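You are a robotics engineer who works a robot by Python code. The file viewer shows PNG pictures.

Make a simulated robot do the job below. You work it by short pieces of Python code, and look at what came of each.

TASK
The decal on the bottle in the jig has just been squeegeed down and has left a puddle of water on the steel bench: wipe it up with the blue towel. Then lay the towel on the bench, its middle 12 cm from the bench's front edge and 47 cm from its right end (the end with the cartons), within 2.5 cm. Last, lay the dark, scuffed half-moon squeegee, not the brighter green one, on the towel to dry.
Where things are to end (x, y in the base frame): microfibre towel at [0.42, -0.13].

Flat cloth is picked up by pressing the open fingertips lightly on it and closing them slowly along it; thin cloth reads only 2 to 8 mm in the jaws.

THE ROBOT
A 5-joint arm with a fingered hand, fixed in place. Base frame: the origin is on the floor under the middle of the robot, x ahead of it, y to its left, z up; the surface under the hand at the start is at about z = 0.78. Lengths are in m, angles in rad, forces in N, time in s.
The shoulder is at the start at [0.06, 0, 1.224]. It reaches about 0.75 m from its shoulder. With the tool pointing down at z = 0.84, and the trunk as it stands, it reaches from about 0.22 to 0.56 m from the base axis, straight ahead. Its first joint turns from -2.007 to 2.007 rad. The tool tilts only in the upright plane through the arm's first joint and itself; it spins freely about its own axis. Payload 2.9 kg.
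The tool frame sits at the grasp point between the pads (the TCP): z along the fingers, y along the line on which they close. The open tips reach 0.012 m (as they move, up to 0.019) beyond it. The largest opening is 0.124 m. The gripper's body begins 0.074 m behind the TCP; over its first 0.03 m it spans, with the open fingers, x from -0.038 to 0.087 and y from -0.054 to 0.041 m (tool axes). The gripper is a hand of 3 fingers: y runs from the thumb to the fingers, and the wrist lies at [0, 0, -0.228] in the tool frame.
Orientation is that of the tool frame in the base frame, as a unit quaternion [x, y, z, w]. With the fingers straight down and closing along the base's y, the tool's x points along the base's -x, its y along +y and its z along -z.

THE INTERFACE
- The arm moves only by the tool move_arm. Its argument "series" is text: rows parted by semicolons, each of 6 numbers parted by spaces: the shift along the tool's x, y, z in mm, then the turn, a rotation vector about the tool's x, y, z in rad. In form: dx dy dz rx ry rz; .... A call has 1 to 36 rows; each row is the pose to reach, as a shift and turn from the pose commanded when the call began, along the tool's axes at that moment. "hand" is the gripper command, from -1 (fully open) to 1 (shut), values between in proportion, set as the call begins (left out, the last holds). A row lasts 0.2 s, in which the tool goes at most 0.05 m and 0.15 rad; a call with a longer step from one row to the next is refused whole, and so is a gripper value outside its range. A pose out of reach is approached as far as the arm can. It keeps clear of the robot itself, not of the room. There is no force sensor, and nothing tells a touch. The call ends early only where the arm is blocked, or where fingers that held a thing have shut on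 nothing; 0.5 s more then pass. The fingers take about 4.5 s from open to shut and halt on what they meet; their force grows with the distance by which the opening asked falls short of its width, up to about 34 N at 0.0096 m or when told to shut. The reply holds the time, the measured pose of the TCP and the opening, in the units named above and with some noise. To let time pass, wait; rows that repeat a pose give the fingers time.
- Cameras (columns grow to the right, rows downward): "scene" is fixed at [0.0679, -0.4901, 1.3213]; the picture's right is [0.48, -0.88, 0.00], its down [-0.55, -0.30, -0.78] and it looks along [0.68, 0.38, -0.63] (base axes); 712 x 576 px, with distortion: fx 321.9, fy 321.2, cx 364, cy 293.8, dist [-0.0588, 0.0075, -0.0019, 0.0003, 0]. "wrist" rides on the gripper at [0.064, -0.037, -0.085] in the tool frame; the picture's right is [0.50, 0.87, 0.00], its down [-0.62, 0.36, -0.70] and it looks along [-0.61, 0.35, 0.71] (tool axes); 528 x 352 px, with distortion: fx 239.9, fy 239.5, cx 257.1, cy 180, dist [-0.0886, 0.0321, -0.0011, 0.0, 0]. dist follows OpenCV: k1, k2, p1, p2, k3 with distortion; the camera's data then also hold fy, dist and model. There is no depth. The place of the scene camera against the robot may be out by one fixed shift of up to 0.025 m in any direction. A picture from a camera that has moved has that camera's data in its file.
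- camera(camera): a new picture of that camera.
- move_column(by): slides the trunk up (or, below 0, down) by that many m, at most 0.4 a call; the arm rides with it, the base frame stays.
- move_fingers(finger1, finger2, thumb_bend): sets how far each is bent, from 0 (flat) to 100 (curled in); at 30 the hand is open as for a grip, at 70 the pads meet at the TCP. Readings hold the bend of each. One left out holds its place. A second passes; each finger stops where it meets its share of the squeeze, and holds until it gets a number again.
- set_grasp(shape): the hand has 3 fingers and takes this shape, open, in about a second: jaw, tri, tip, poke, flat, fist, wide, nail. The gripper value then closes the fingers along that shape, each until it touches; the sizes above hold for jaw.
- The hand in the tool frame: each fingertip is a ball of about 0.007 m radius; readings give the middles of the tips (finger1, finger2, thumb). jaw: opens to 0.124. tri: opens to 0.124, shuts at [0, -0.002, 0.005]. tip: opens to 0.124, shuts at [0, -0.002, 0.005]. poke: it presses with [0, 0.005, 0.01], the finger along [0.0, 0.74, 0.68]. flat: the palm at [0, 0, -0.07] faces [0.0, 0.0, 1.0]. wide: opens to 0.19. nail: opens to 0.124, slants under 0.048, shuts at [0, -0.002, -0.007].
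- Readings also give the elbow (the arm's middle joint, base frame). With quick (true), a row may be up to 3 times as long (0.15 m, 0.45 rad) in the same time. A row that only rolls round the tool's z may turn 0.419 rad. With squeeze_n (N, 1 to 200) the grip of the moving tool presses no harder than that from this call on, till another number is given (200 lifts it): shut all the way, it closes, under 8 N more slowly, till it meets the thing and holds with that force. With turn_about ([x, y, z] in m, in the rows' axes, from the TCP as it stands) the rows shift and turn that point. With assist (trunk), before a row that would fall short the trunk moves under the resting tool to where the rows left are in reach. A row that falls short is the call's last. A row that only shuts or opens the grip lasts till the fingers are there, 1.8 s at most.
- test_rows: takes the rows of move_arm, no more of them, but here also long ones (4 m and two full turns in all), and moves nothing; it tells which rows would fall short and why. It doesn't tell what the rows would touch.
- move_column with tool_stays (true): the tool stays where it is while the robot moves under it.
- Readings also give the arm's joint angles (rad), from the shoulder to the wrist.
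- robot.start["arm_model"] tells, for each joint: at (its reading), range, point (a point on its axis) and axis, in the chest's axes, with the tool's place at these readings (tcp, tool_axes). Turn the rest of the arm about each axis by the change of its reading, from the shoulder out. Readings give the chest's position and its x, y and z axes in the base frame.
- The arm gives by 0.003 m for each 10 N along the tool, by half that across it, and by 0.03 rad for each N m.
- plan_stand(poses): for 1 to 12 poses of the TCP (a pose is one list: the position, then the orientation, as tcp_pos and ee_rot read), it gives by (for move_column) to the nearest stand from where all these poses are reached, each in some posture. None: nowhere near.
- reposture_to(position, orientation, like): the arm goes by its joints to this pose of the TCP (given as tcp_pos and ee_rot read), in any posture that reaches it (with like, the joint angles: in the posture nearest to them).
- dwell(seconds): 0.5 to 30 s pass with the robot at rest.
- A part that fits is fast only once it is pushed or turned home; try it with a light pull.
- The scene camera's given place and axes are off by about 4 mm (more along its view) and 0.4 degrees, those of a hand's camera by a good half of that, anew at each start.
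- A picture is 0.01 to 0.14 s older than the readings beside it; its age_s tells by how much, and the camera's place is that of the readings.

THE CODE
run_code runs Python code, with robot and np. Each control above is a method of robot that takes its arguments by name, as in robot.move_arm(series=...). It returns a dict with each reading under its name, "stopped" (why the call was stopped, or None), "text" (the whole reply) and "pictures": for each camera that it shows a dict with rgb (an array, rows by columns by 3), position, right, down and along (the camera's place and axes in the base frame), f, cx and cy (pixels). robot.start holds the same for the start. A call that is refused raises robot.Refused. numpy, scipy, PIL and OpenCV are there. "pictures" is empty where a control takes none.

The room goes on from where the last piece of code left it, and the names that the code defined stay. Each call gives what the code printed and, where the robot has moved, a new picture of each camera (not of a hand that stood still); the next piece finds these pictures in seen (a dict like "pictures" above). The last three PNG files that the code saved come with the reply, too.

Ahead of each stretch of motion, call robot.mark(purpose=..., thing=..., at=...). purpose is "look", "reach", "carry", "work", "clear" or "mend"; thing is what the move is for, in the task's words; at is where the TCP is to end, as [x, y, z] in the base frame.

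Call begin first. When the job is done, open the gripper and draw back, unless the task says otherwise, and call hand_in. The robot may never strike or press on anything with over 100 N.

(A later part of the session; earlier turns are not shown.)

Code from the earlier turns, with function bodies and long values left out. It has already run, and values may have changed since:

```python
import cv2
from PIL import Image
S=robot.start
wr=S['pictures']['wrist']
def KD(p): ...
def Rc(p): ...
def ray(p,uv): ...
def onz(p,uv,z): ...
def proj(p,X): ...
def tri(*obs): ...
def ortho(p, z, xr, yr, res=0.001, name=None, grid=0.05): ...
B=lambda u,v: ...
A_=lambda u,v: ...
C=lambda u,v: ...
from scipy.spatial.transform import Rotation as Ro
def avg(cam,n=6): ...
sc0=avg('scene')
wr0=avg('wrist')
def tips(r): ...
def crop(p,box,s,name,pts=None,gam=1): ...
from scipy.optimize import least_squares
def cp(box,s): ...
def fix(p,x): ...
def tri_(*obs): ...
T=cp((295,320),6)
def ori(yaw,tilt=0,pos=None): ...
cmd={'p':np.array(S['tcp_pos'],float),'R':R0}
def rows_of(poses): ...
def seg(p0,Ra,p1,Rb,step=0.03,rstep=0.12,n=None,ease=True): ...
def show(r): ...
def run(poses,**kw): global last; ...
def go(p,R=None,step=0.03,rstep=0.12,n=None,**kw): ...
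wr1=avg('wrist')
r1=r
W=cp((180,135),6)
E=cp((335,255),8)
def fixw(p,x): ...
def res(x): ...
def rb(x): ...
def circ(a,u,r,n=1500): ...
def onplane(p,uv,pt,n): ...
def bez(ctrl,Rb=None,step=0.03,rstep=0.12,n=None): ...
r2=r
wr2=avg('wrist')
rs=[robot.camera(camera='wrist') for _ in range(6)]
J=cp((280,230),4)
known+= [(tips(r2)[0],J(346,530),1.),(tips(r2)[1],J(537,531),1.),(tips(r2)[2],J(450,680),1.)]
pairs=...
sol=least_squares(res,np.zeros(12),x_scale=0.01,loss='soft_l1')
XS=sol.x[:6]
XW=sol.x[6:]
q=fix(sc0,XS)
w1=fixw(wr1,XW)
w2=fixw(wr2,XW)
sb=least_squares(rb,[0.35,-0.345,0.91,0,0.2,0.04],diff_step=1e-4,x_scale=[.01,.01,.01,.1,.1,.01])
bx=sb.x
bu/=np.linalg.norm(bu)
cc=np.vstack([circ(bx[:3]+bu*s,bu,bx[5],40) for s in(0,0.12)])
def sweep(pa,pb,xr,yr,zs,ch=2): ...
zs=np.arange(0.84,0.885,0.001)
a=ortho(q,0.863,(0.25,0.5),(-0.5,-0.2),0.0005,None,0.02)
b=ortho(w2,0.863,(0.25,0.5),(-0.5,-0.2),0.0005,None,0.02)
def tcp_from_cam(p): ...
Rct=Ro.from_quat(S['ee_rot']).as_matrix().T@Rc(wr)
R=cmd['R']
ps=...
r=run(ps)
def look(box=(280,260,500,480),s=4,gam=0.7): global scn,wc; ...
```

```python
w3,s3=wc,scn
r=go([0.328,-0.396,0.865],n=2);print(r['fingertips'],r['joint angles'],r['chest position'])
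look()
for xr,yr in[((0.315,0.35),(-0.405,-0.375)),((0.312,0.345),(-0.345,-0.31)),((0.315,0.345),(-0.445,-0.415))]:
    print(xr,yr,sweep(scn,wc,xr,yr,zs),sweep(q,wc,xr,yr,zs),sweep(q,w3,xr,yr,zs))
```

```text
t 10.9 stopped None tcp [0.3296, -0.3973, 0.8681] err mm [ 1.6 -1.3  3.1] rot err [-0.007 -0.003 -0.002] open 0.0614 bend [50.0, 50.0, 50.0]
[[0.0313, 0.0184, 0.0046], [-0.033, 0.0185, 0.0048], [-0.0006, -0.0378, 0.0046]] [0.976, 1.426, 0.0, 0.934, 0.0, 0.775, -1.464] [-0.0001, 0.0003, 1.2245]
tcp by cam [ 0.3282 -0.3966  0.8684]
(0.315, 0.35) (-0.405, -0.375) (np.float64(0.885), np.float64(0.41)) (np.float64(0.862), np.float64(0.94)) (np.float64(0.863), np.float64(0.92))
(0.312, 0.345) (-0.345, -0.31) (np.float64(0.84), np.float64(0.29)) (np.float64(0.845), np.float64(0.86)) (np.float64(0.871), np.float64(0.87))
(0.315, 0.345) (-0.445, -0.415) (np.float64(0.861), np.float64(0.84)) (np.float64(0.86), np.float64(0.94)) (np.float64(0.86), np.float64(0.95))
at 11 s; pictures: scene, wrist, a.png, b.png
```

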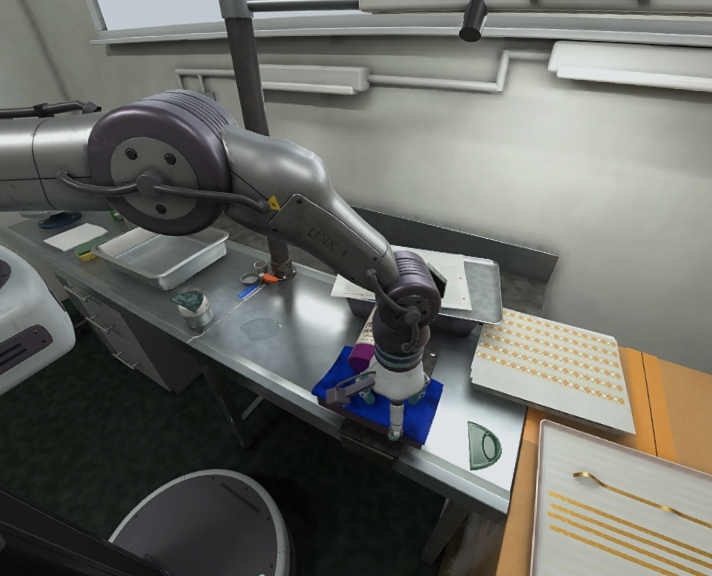

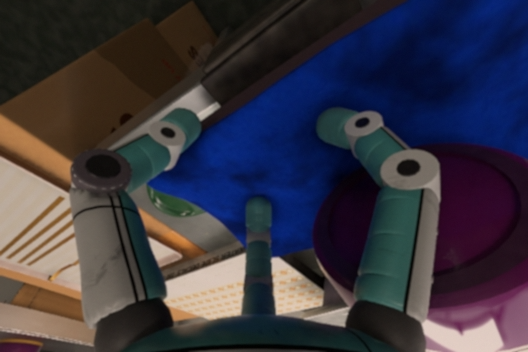

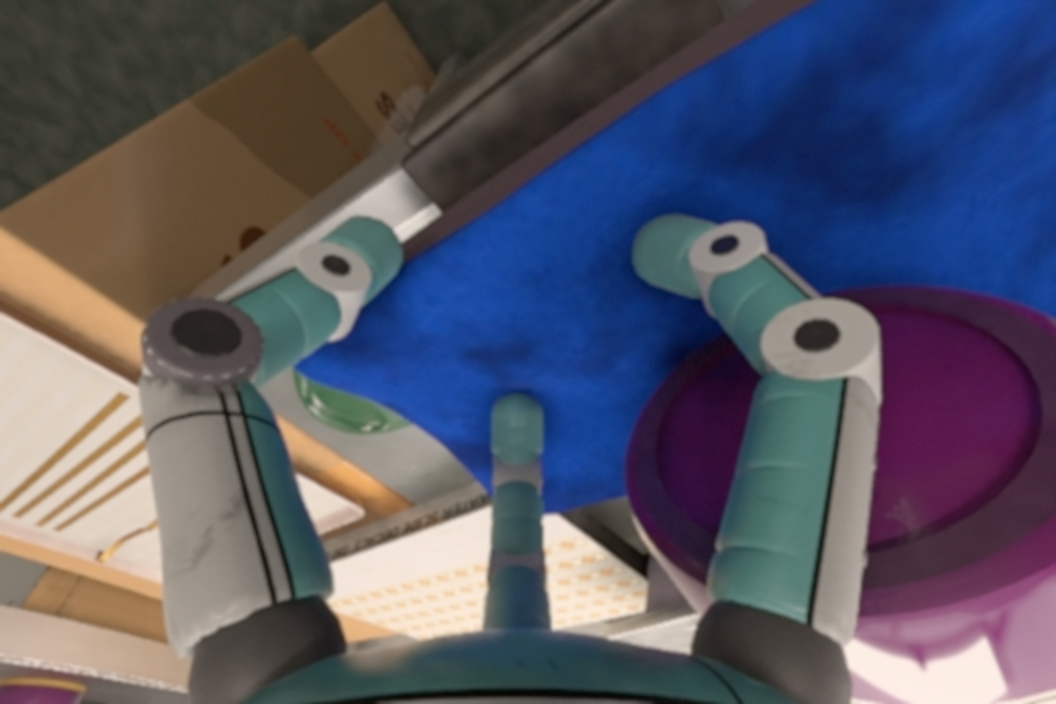

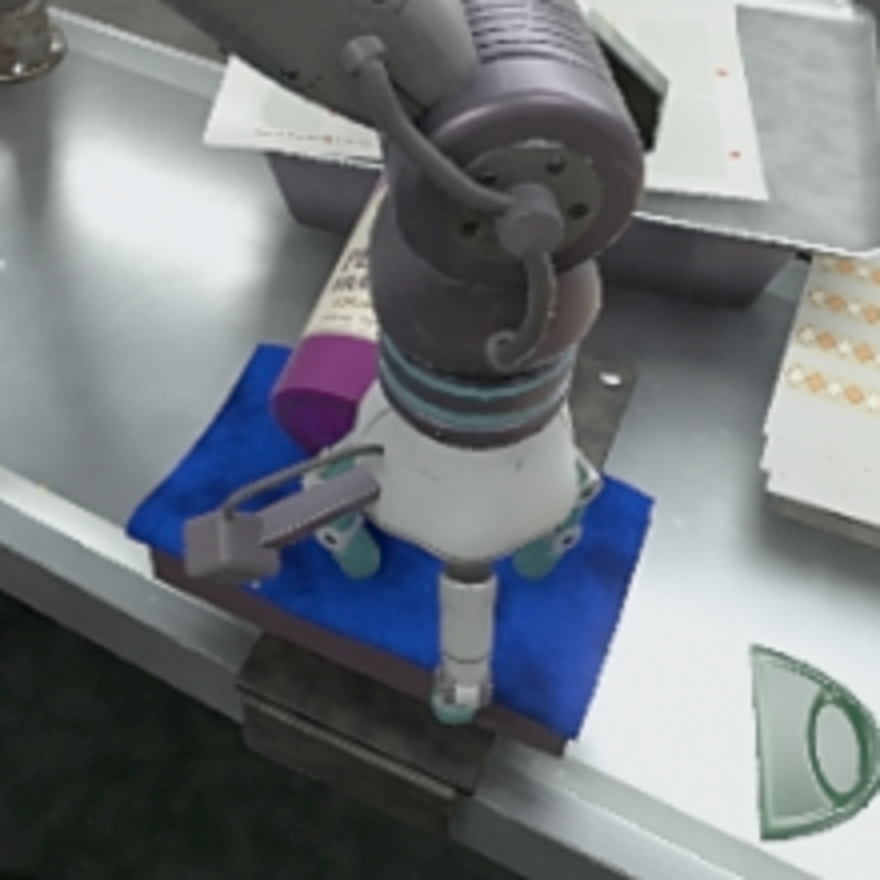

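```python
ps=[(np.array([0.328,-0.396,0.865+0.0012*min(1,(i+1)/6)]),R) for i in range(13)]
r=run(ps,hand=1.0);print(r['fingertips'])
look()
```

```text
t 16.0 stopped None tcp [0.3285, -0.3963, 0.8688] err mm [ 0.5 -0.3  2.6] rot err [-0.002 -0.003 -0.002] open 0.0102 bend [64.0, 63.0, 96.0]
[[0.0161, 0.0086, 0.0016], [-0.0172, 0.0096, 0.0024], [-0.0008, 0.0092, -0.0001]]
tcp by cam [ 0.3305 -0.3967  0.8671]
at 16 s; pictures: scene, wrist, a.png, b.png
```

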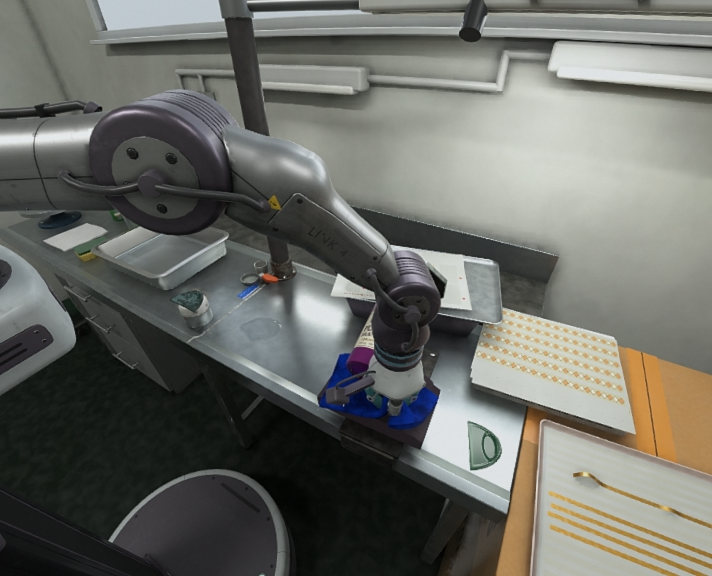

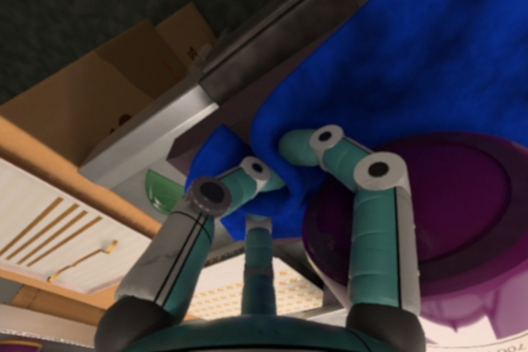

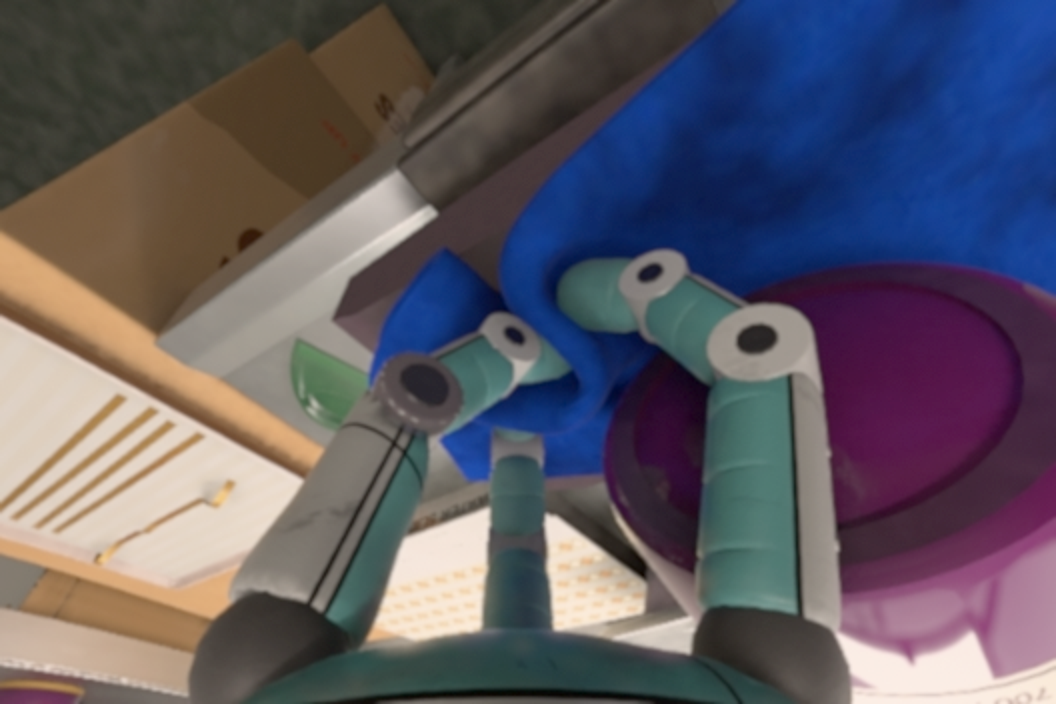

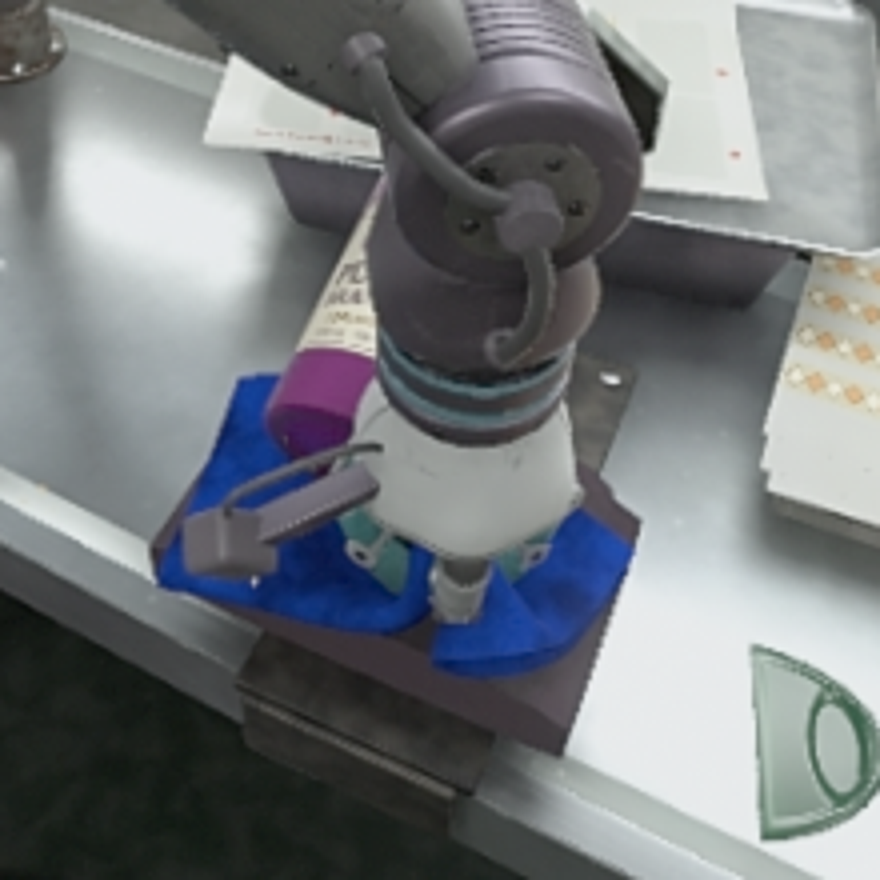

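```python
w5,s5=wc,scn
def side(ps,box,s,name,gam=0.7,pts=None):
    ims=[]
    for p in ps:
        crop(p,box,s,'/tmp/t.png',pts,gam);ims.append(np.array(Image.open('/tmp/t.png')))
    Image.fromarray(np.hstack(ims)).save(name)
side([s3,s5],(325,290,385,385),10,'a.png')
side([w3,w5],(290,110,528,352),3,'b.png',0.5,cc[:40])
crop(q,(385,250,455,305),14,'c.png',None,0.6)
```

```text
at 16 s; pictures: t.png, b.png, c.png
```

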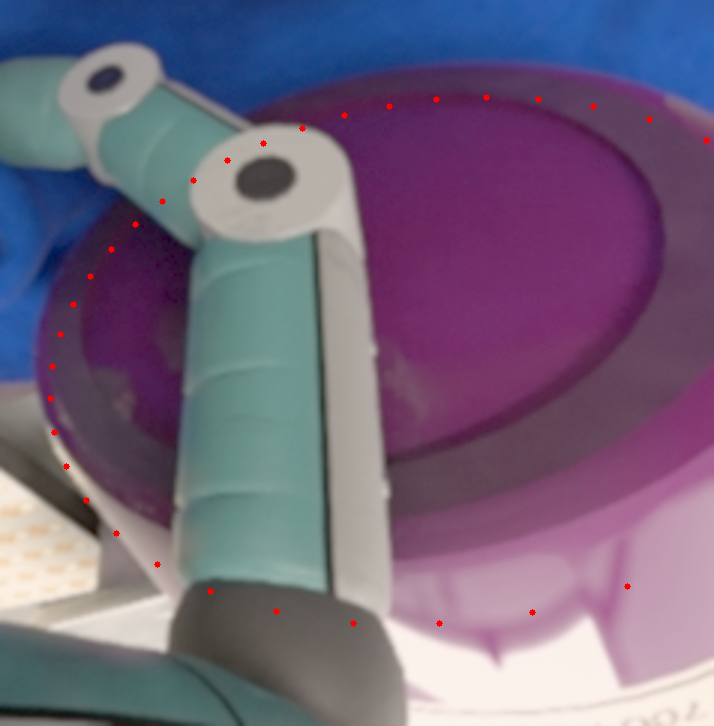

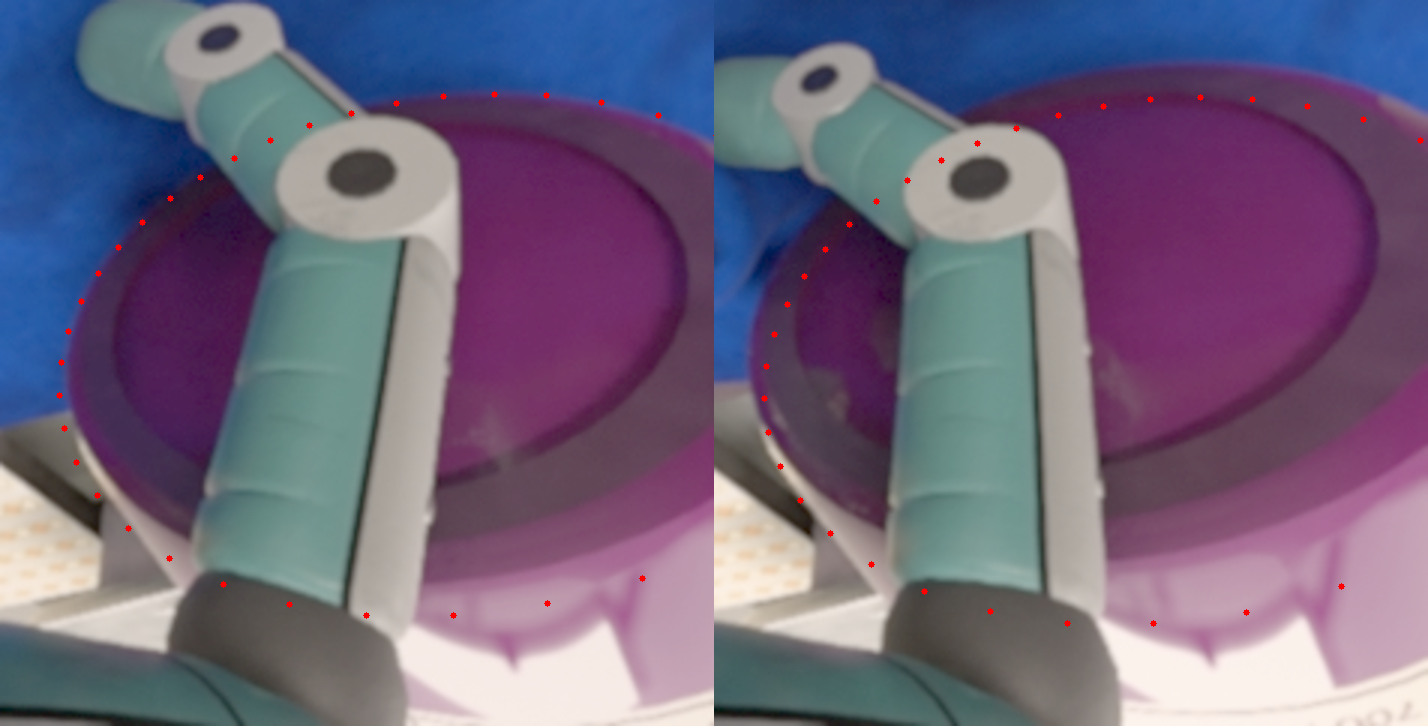

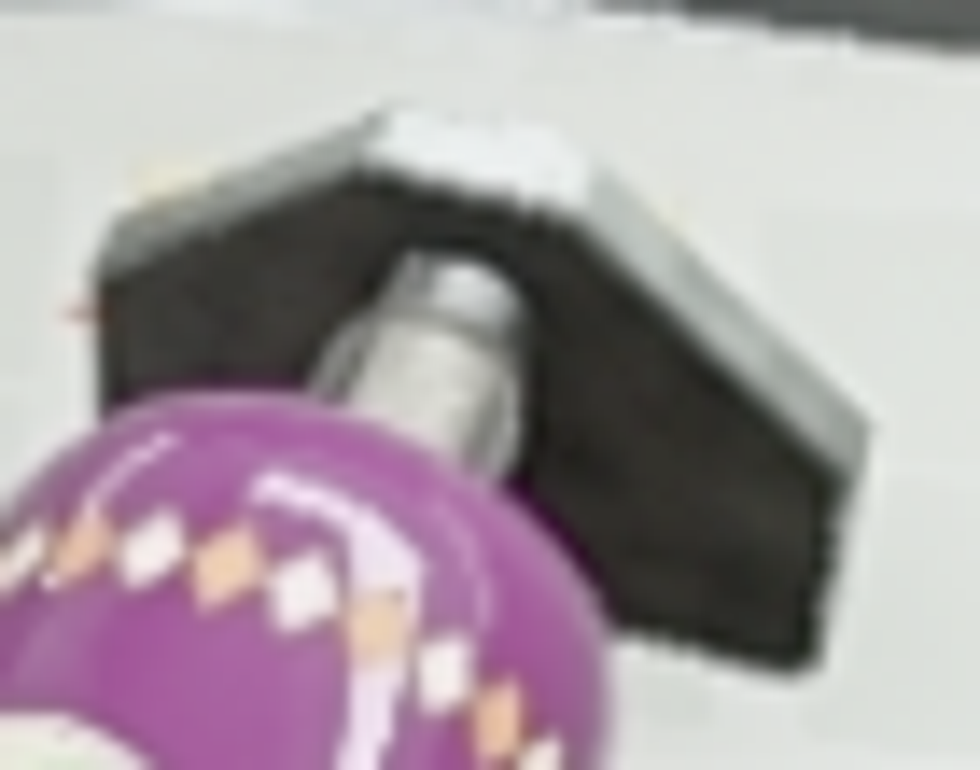

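View /workdir/runs/start0/a.png

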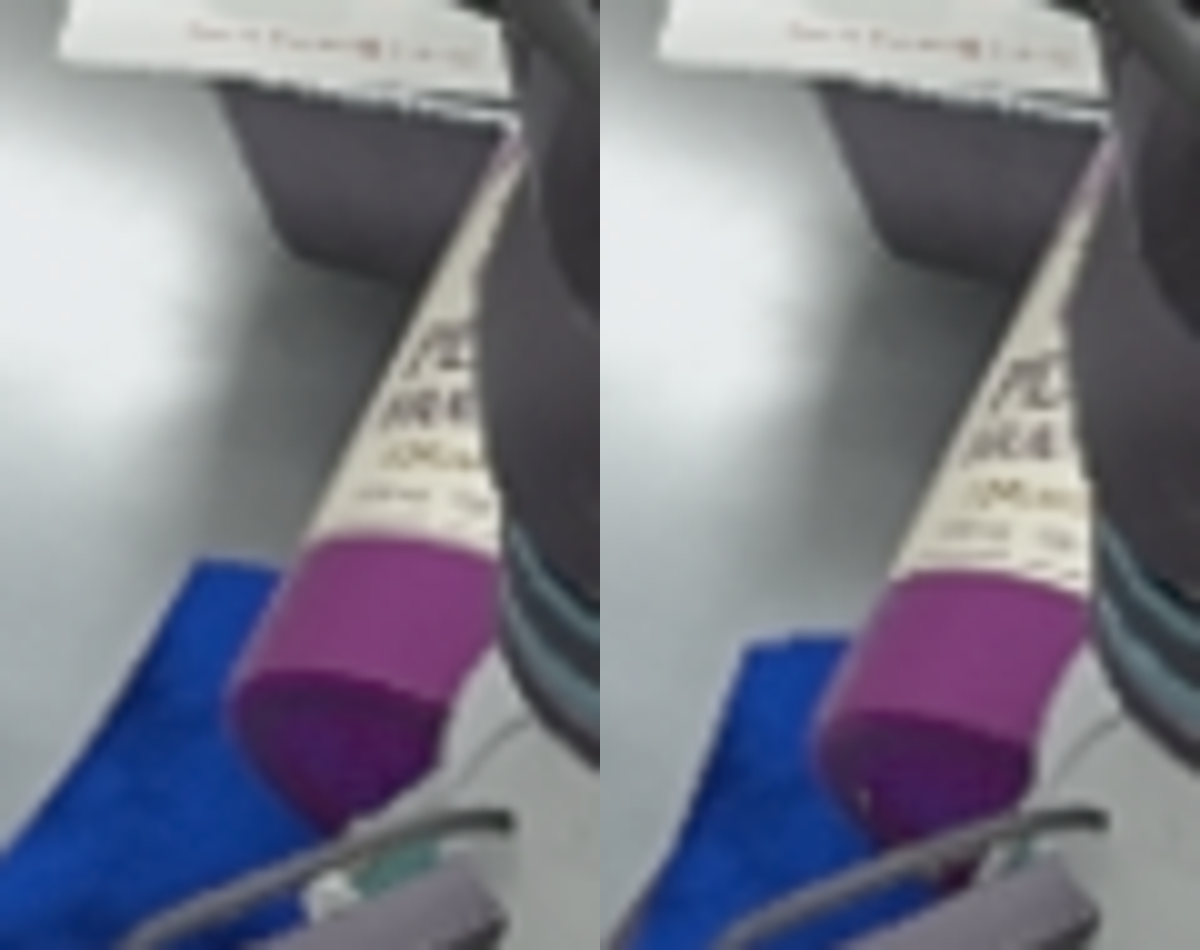

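```python
U=cp((290,110),3);V=cp((325,290),10)
rim3=[(w3,U(*u)) for u in[(500,94),(620,104),(700,130),(230,160),(130,240),(68,370),(400,102)]]+[(s3,V(*u)) for u in[(228,705),(300,668),(400,683),(280,800)]]
rim5=[(w5,U(*u)) for u in[(520,63),(620,76),(700,108),(380,76),(280,112),(100,230),(37,370)]]+[(s5,V(*u)) for u in[(213,745),(290,708),(390,724),(260,838)]]
in3=[(w3,U(*u)) for u in[(500,122),(620,160),(688,275),(640,380),(520,462),(115,350),(160,255),(150,450)]]
in5=[(w5,U(*u)) for u in[(480,92),(600,128),(665,240),(615,355),(480,440),(80,330),(110,250)]]
def fitrim(rim,inn,x0,fixr=None):
    def f(x):
        ro,ri=(x[3],x[4]) if fixr is None else fixr
        r=[]
        for L,rad in((rim,ro),(inn,ri)):
            for p,uv in L:
                o,d=ray(p,uv);X=o+d*((x[:3]-o)@bu)/(d@bu);v=X-x[:3];e=np.linalg.norm(v)-rad
                v/=np.linalg.norm(v);t=np.cross(bu,v);n=np.cross(t,d);n/=np.linalg.norm(n)
                r.append(e*abs(v@n)/np.linalg.norm(X-o)*p['f'])
        return r
    s=least_squares(f,x0,x_scale=0.01);return s.x,np.round(s.fun,1)
x3,f3=fitrim(rim3,in3,[*bx[:3],0.04,0.031]);print(x3,f3)
x5,f5=fitrim(rim5,in5,x3[:3],x3[3:]);print(x5,f5,x5-x3[:3])
ims=[ortho(p,0.863,(0.28,0.44),(-0.48,-0.25),0.0004,None,0.02) for p in(s3,s5,w3,w5)]
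Image.fromarray((255*(np.vstack([np.hstack(ims[:2]),np.hstack(ims[2:])])/255)**0.6).astype('u1')).save('a.png')
```

```text
[ 0.3598 -0.3459  0.8939  0.0411  0.0332] [-0.4  0.9  1.2 -0.9 -1.5 -0.  -0.7  0.2  0.   0.3  0.6  1.6  1.6 -0.7
 -1.7 -1.6 -0.2 -2.7  3.5]
[ 0.3538 -0.3465  0.8924] [ 0.1  0.7  0.3 -0.9 -3.2 -2.6  0.5  0.1 -0.4 -0.   1.3  1.6  1.3 -0.8
 -0.4 -0.7  1.7  0.4] [-0.0059 -0.0007 -0.0015]
at 16 s; pictures: a.png
```

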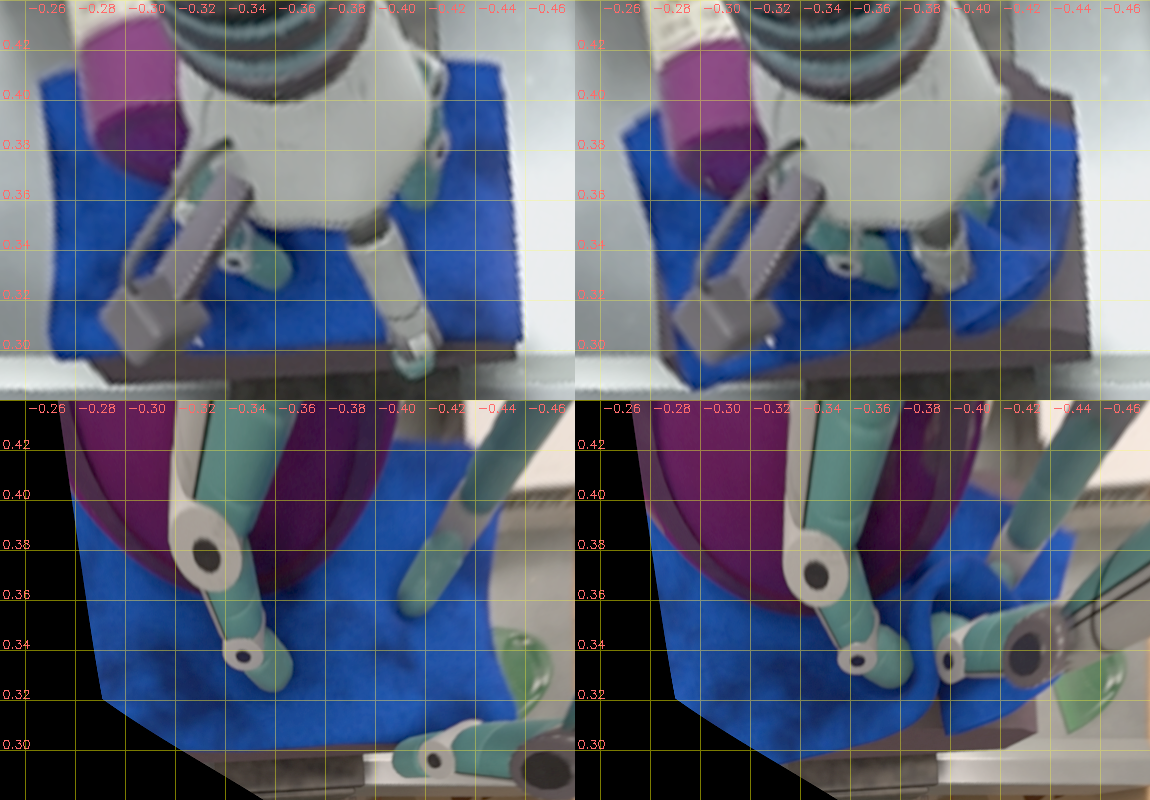

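```python
from scipy.interpolate import PchipInterpolator
def path(wps,n):
    # wps: rows of x,y,z,yaw,tilt, the first is the present pose; n rows, evenly along the way with a soft start and end
    wps=np.array(wps,float);d=np.linalg.norm(np.diff(wps[:,:3],axis=0),axis=1)+0.001*np.abs(np.diff(wps[:,3]))
    L=np.r_[0,np.cumsum(d)];f=PchipInterpolator(L/L[-1],wps)
    s=np.arange(1,n+1)/n;s=0.5*s+0.5*(3*s*s-2*s**3)
    return [(w[:3],ori(w[3],w[4],w[:3])) for w in f(s)]
ps=path([[*cmd['p'],-62,0],[0.329,-0.401,0.873,-57,1],[0.338,-0.414,0.876,-46,4],[0.355,-0.428,0.877,-35,7]],9)
ps2=path([[0.355,-0.428,0.877,-35,7],[0.372,-0.46,0.882,-28,15],[0.38,-0.495,0.892,-25,23]],10)
print(robot.test_rows(series=rows_of(ps+ps2))['text'])
robot.mark(purpose='carry',thing='blue towel',at=[0.38,-0.495,0.892])
r=run(ps);print(r['fingertips'])
look((300,260,520,480))
side([s3,s5,scn],(335,285,395,390),7,'c.png')
```

```text
every row is in reach
fingertips at the last pose, as now bent (base frame): [[0.37, -0.482, 0.884], [0.399, -0.494, 0.894], [0.384, -0.487, 0.891]]
t 18.6 stopped None tcp [0.3554, -0.4295, 0.8776] err mm [ 0.4 -1.5  0.6] rot err [-0.002 -0.003  0.004] open 0.0094 bend [65.0, 64.0, 93.0]
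[[0.0148, 0.0091, 0.0011], [-0.0157, 0.0101, 0.0017], [-0.0003, 0.012, -0.0009]]
tcp by cam [ 0.3572 -0.4294  0.8769]
at 19 s; pictures: scene, wrist, b.png, t.png, c.png
```

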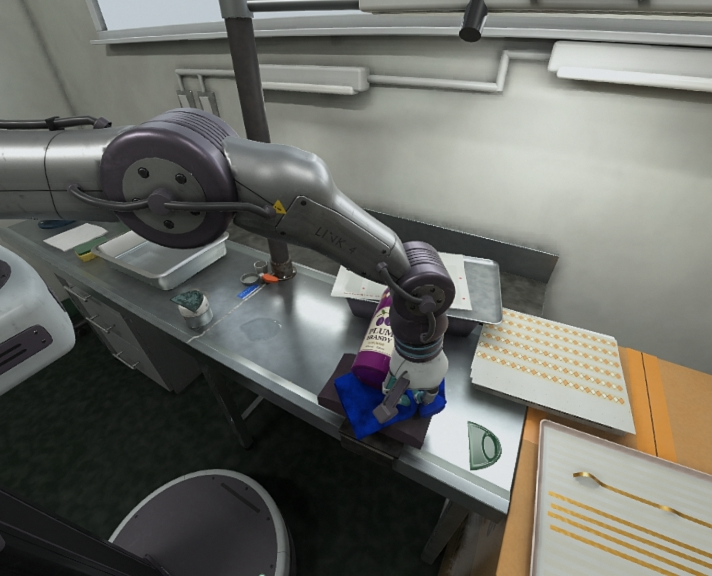

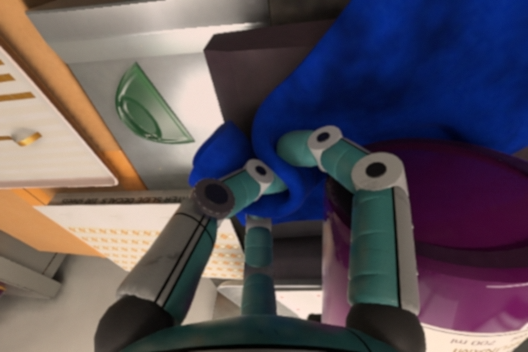

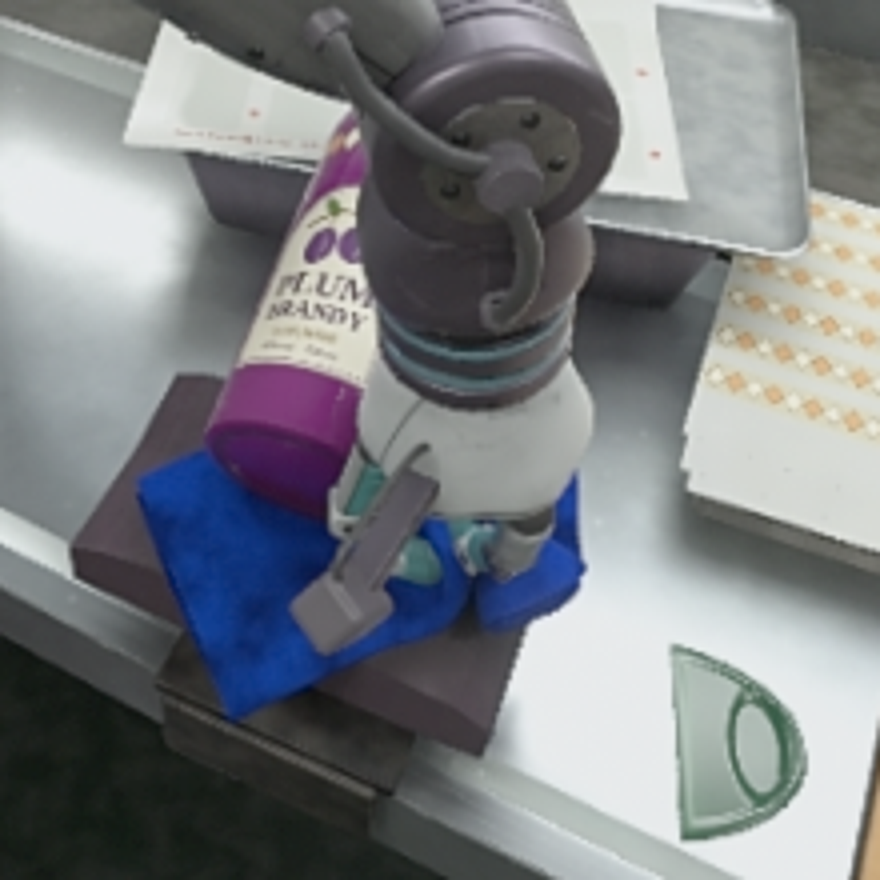

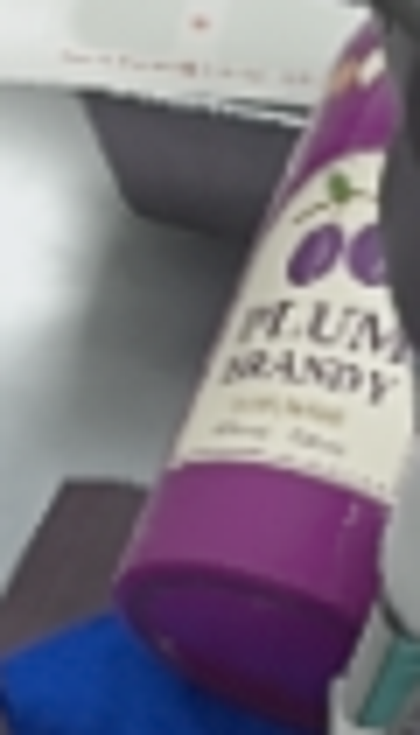

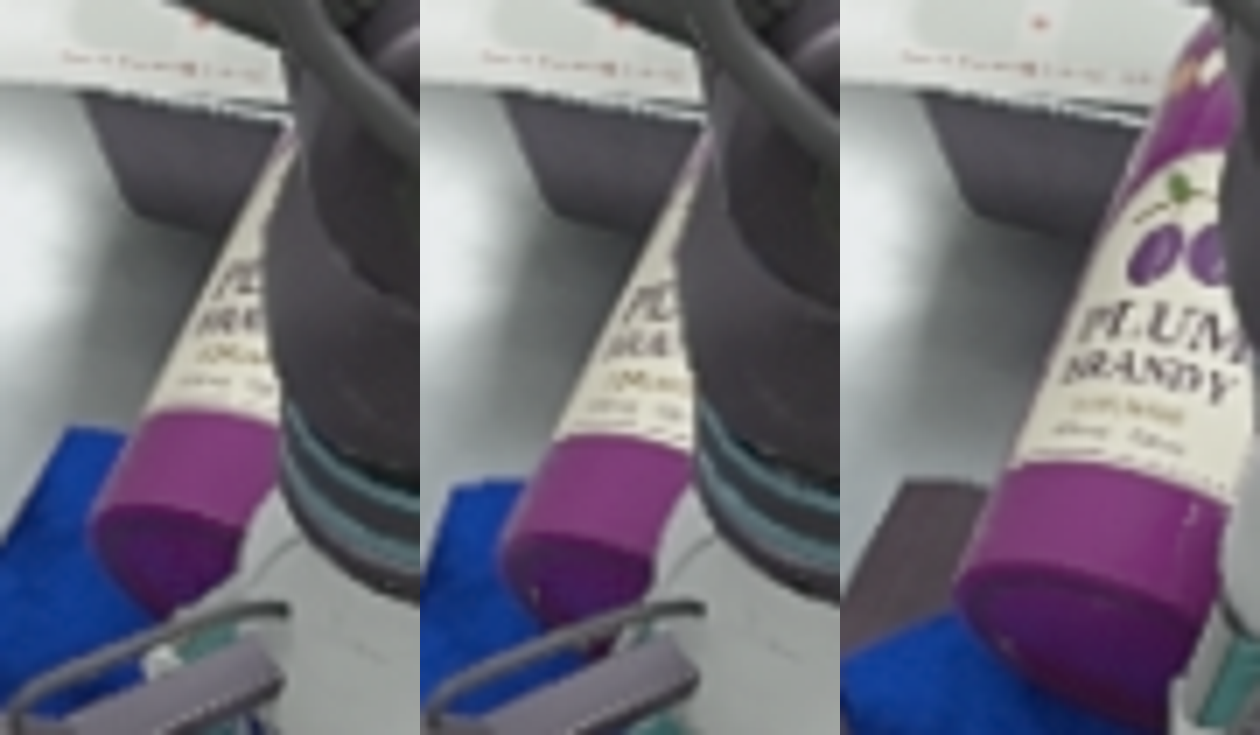

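```python
w6,s6=wc,scn
crop(w6,(250,0,528,352),3,'a.png',np.vstack([circ(x3[:3],bu,x3[3],60)]),0.5)
crop(s6,(310,280,450,450),6,'b.png',np.vstack([circ(x3[:3],bu,x3[3],40)]),0.55)
ims=[ortho(p,0.86,(0.26,0.46),(-0.50,-0.25),0.0004,None,0.02) for p in(s6,w6)]
Image.fromarray((255*(np.hstack(ims)/255)**0.55).astype('u1')).save('c.png')
```

```text
at 19 s; pictures: a.png, b.png, c.png
```

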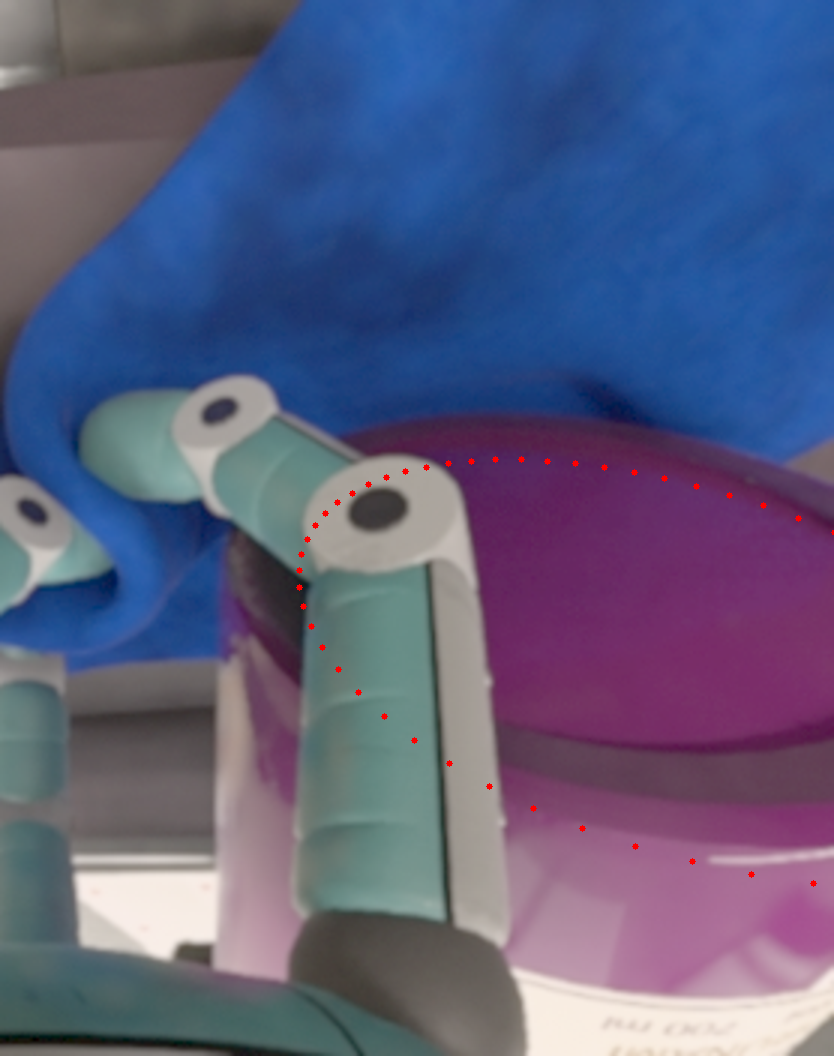

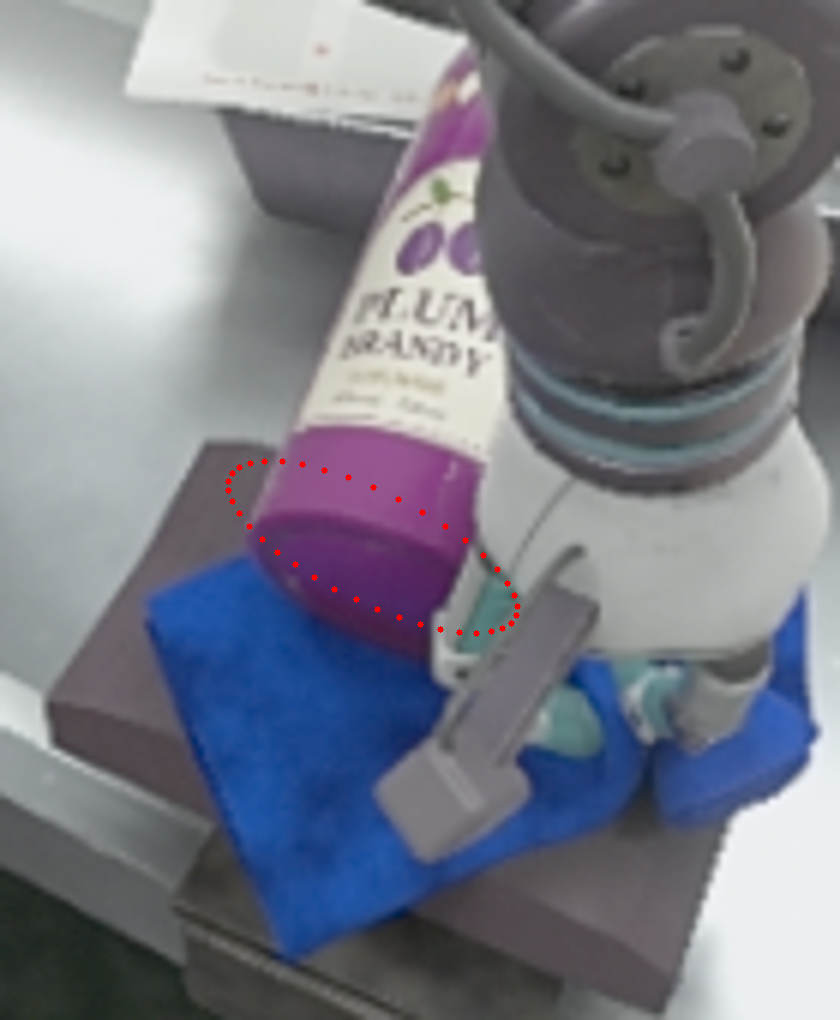

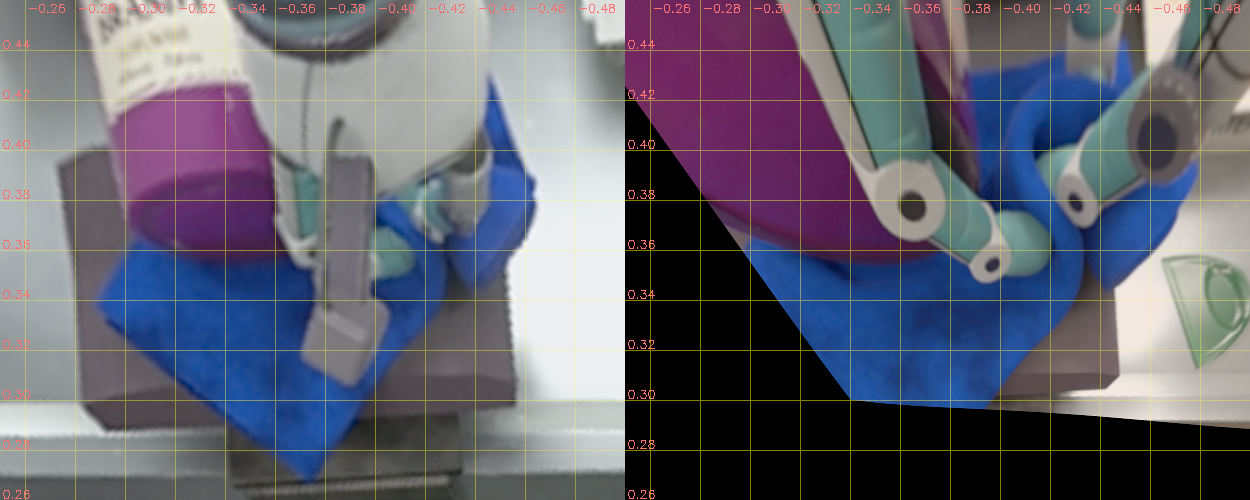

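```python
U6=cp((250,0),3);V6=cp((310,280),6)
rim6=[(w6,U6(*u)) for u in[(480,411),(620,424),(760,459),(360,428),(226,560)]]+[(s6,V6(*u)) for u in[(250,540),(320,511),(420,540),(300,610),(400,657)]]
in6=[(w6,U6(*u)) for u in[(700,752),(560,735),(820,730),(600,452)]]
bu0=bu.copy()
neck=x3[:3]+bu0*0.22
for _ in range(3):
    x6,f6=fitrim(rim6,in6,x3[:3],x3[3:]);bu=(neck-x6)/np.linalg.norm(neck-x6)
print(x6,f6,x6-x3[:3])
def spin(p,uv,c,u,rad=0.0414):
    o,d=ray(p,uv);a=np.cross(d,u);b=np.cross(o-c,u)
    t=(-(a@b)-np.sqrt((a@b)**2-(a@a)*(b@b-rad**2)))/(a@a);X=o+t*d-c
    e1=np.cross(u,[0,0,1.]);e1/=np.linalg.norm(e1);e2=np.cross(e1,u)
    return np.degrees(np.arctan2(X@e1,X@e2)).round(1),(X@u).round(4)
print(spin(q,E(330,482),bx[:3],bu0),spin(s6,V6(419,247),x6+bx[:3]-x3[:3],bu))
print('pad FR top',tri((s6,V6(682,968)),(w6,(214,33))),'bottom',tri((s6,V6(668,1012)),(w6,(204,50))))
```

```text
[ 0.3513 -0.3576  0.892 ] [ 1.   0.5  0.4  0.3 -0.3 -0.5  0.4  0.4  1.   0.6  0.7 -0.2 -0.5 -2. ] [-0.0084 -0.0118 -0.0019]
(np.float64(-34.0), np.float64(0.079)) (np.float64(-29.3), np.float64(0.0797))
pad FR top (array([ 0.3155, -0.4516,  0.8396]), [0.0062, 0.0062]) bottom (array([ 0.317 , -0.4559,  0.8309]), [0.0031, 0.0031])
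at 19 s; pictures: none, as the robot has not moved
```

```python
def handpts(p,R):
    pts=[]
    for a,rm,rt in((30,0.048,0.018),(150,0.048,0.018),(270,0.033,-0.01)):
        e=np.array([np.cos(np.radians(a)),np.sin(np.radians(a)),0]);z=np.array([0,0,1.])
        J_=[e*0.033-z*0.072,e*rm-z*0.036,e*(rt+0.013)-z*0.014,e*rt+z*0.002]
        for i in range(3):
            for s in np.linspace(0,1,5): pts.append([*(J_[i]*(1-s)+J_[i+1]*s),[0.0105,0.0095,0.008][i]])
    for a in np.arange(0,360,20):
        for rr,zz in((0.035,-0.072),(0.039,-0.09)): pts.append([rr*np.cos(np.radians(a)),rr*np.sin(np.radians(a)),zz,0])
    pts.append([0.07,-0.04,-0.092,0.02])
    pts=np.array(pts);return R.apply(pts[:,:3])+p,pts[:,3]
def clear(p,R,c,u):
    P_,rad=handpts(p,R);v=P_-c;a=v@u;d=np.linalg.norm(v-a[:,None]*u,axis=1)-0.0415;a=-a-0.002
    return (np.where((a>0)&(d>0),np.hypot(a,d),np.maximum(a,d))-rad).min()
print('now',clear(cmd['p'],cmd['R'],x6,bu))
ps=path([[*cmd['p'],-35,7],[0.364,-0.437,0.884,-22,9],[0.38,-0.443,0.895,-10,11],[0.398,-0.443,0.908,-2,13]],9)
print([round(clear(p,R,x6,bu),4) for p,R in ps])
print(robot.test_rows(series=rows_of(ps))['text'])
```

```text
now -0.0002984939329837427
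[np.float64(0.0017), np.float64(0.0032), np.float64(0.0046), np.float64(0.0053), np.float64(0.0066), np.float64(0.0082), np.float64(0.0108), np.float64(0.0138), np.float64(0.0159)]
every row is in reach
fingertips at the last pose, as now bent (base frame): [[0.384, -0.435, 0.904], [0.414, -0.436, 0.907], [0.398, -0.432, 0.907]]
at 19 s; pictures: scene, wrist
```

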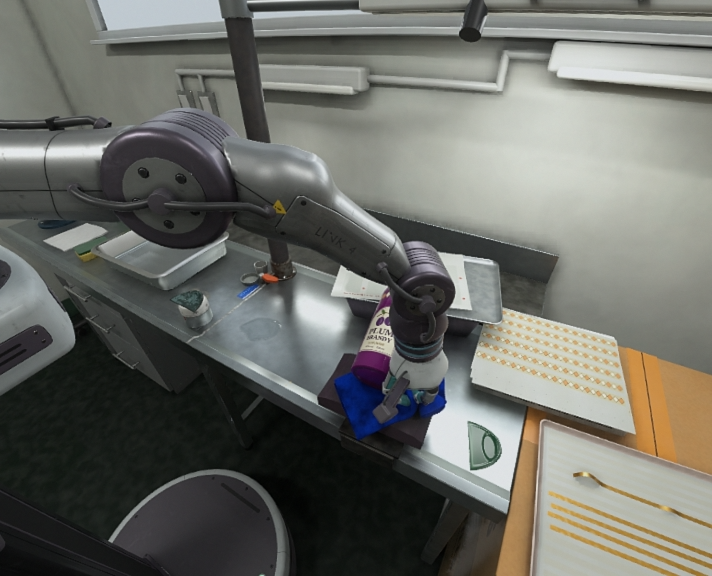

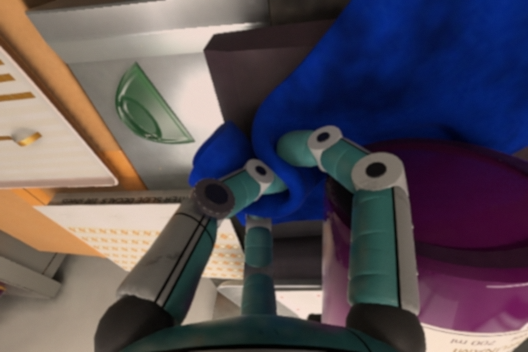

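```python
robot.mark(purpose='carry',thing='blue towel',at=[0.398,-0.443,0.908])
r=run(ps);print(r['fingertips'])
look((300,260,520,480))
def side(ps,box,s,name,gam=0.7):
    ims=[np.array(Image.fromarray((255*(p['rgb']/255.)**gam).astype('u1')).crop(box).resize(((box[2]-box[0])*s,(box[3]-box[1])*s),Image.BICUBIC)) for p in ps]
    Image.fromarray(np.hstack(ims)).save(name)
crop(wc,(0,0,528,352),2,'a.png',circ(x6,bu,x3[3],40),0.6)
side([q,s6,scn],(335,265,405,390),6,'c.png')
```

```text
t 21.2 stopped None tcp [0.3984, -0.4428, 0.908] err mm [ 0.4  0.2 -0. ] rot err [-0.     0.003  0.   ] open 0.0088 bend [66.0, 64.0, 96.0]
[[0.0139, 0.0072, 0.0015], [-0.0158, 0.0091, 0.0019], [-0.0002, 0.0148, -0.0037]]
tcp by cam [ 0.3989 -0.4435  0.9084]
at 22 s; pictures: scene, wrist, b.png, a.png, c.png
```

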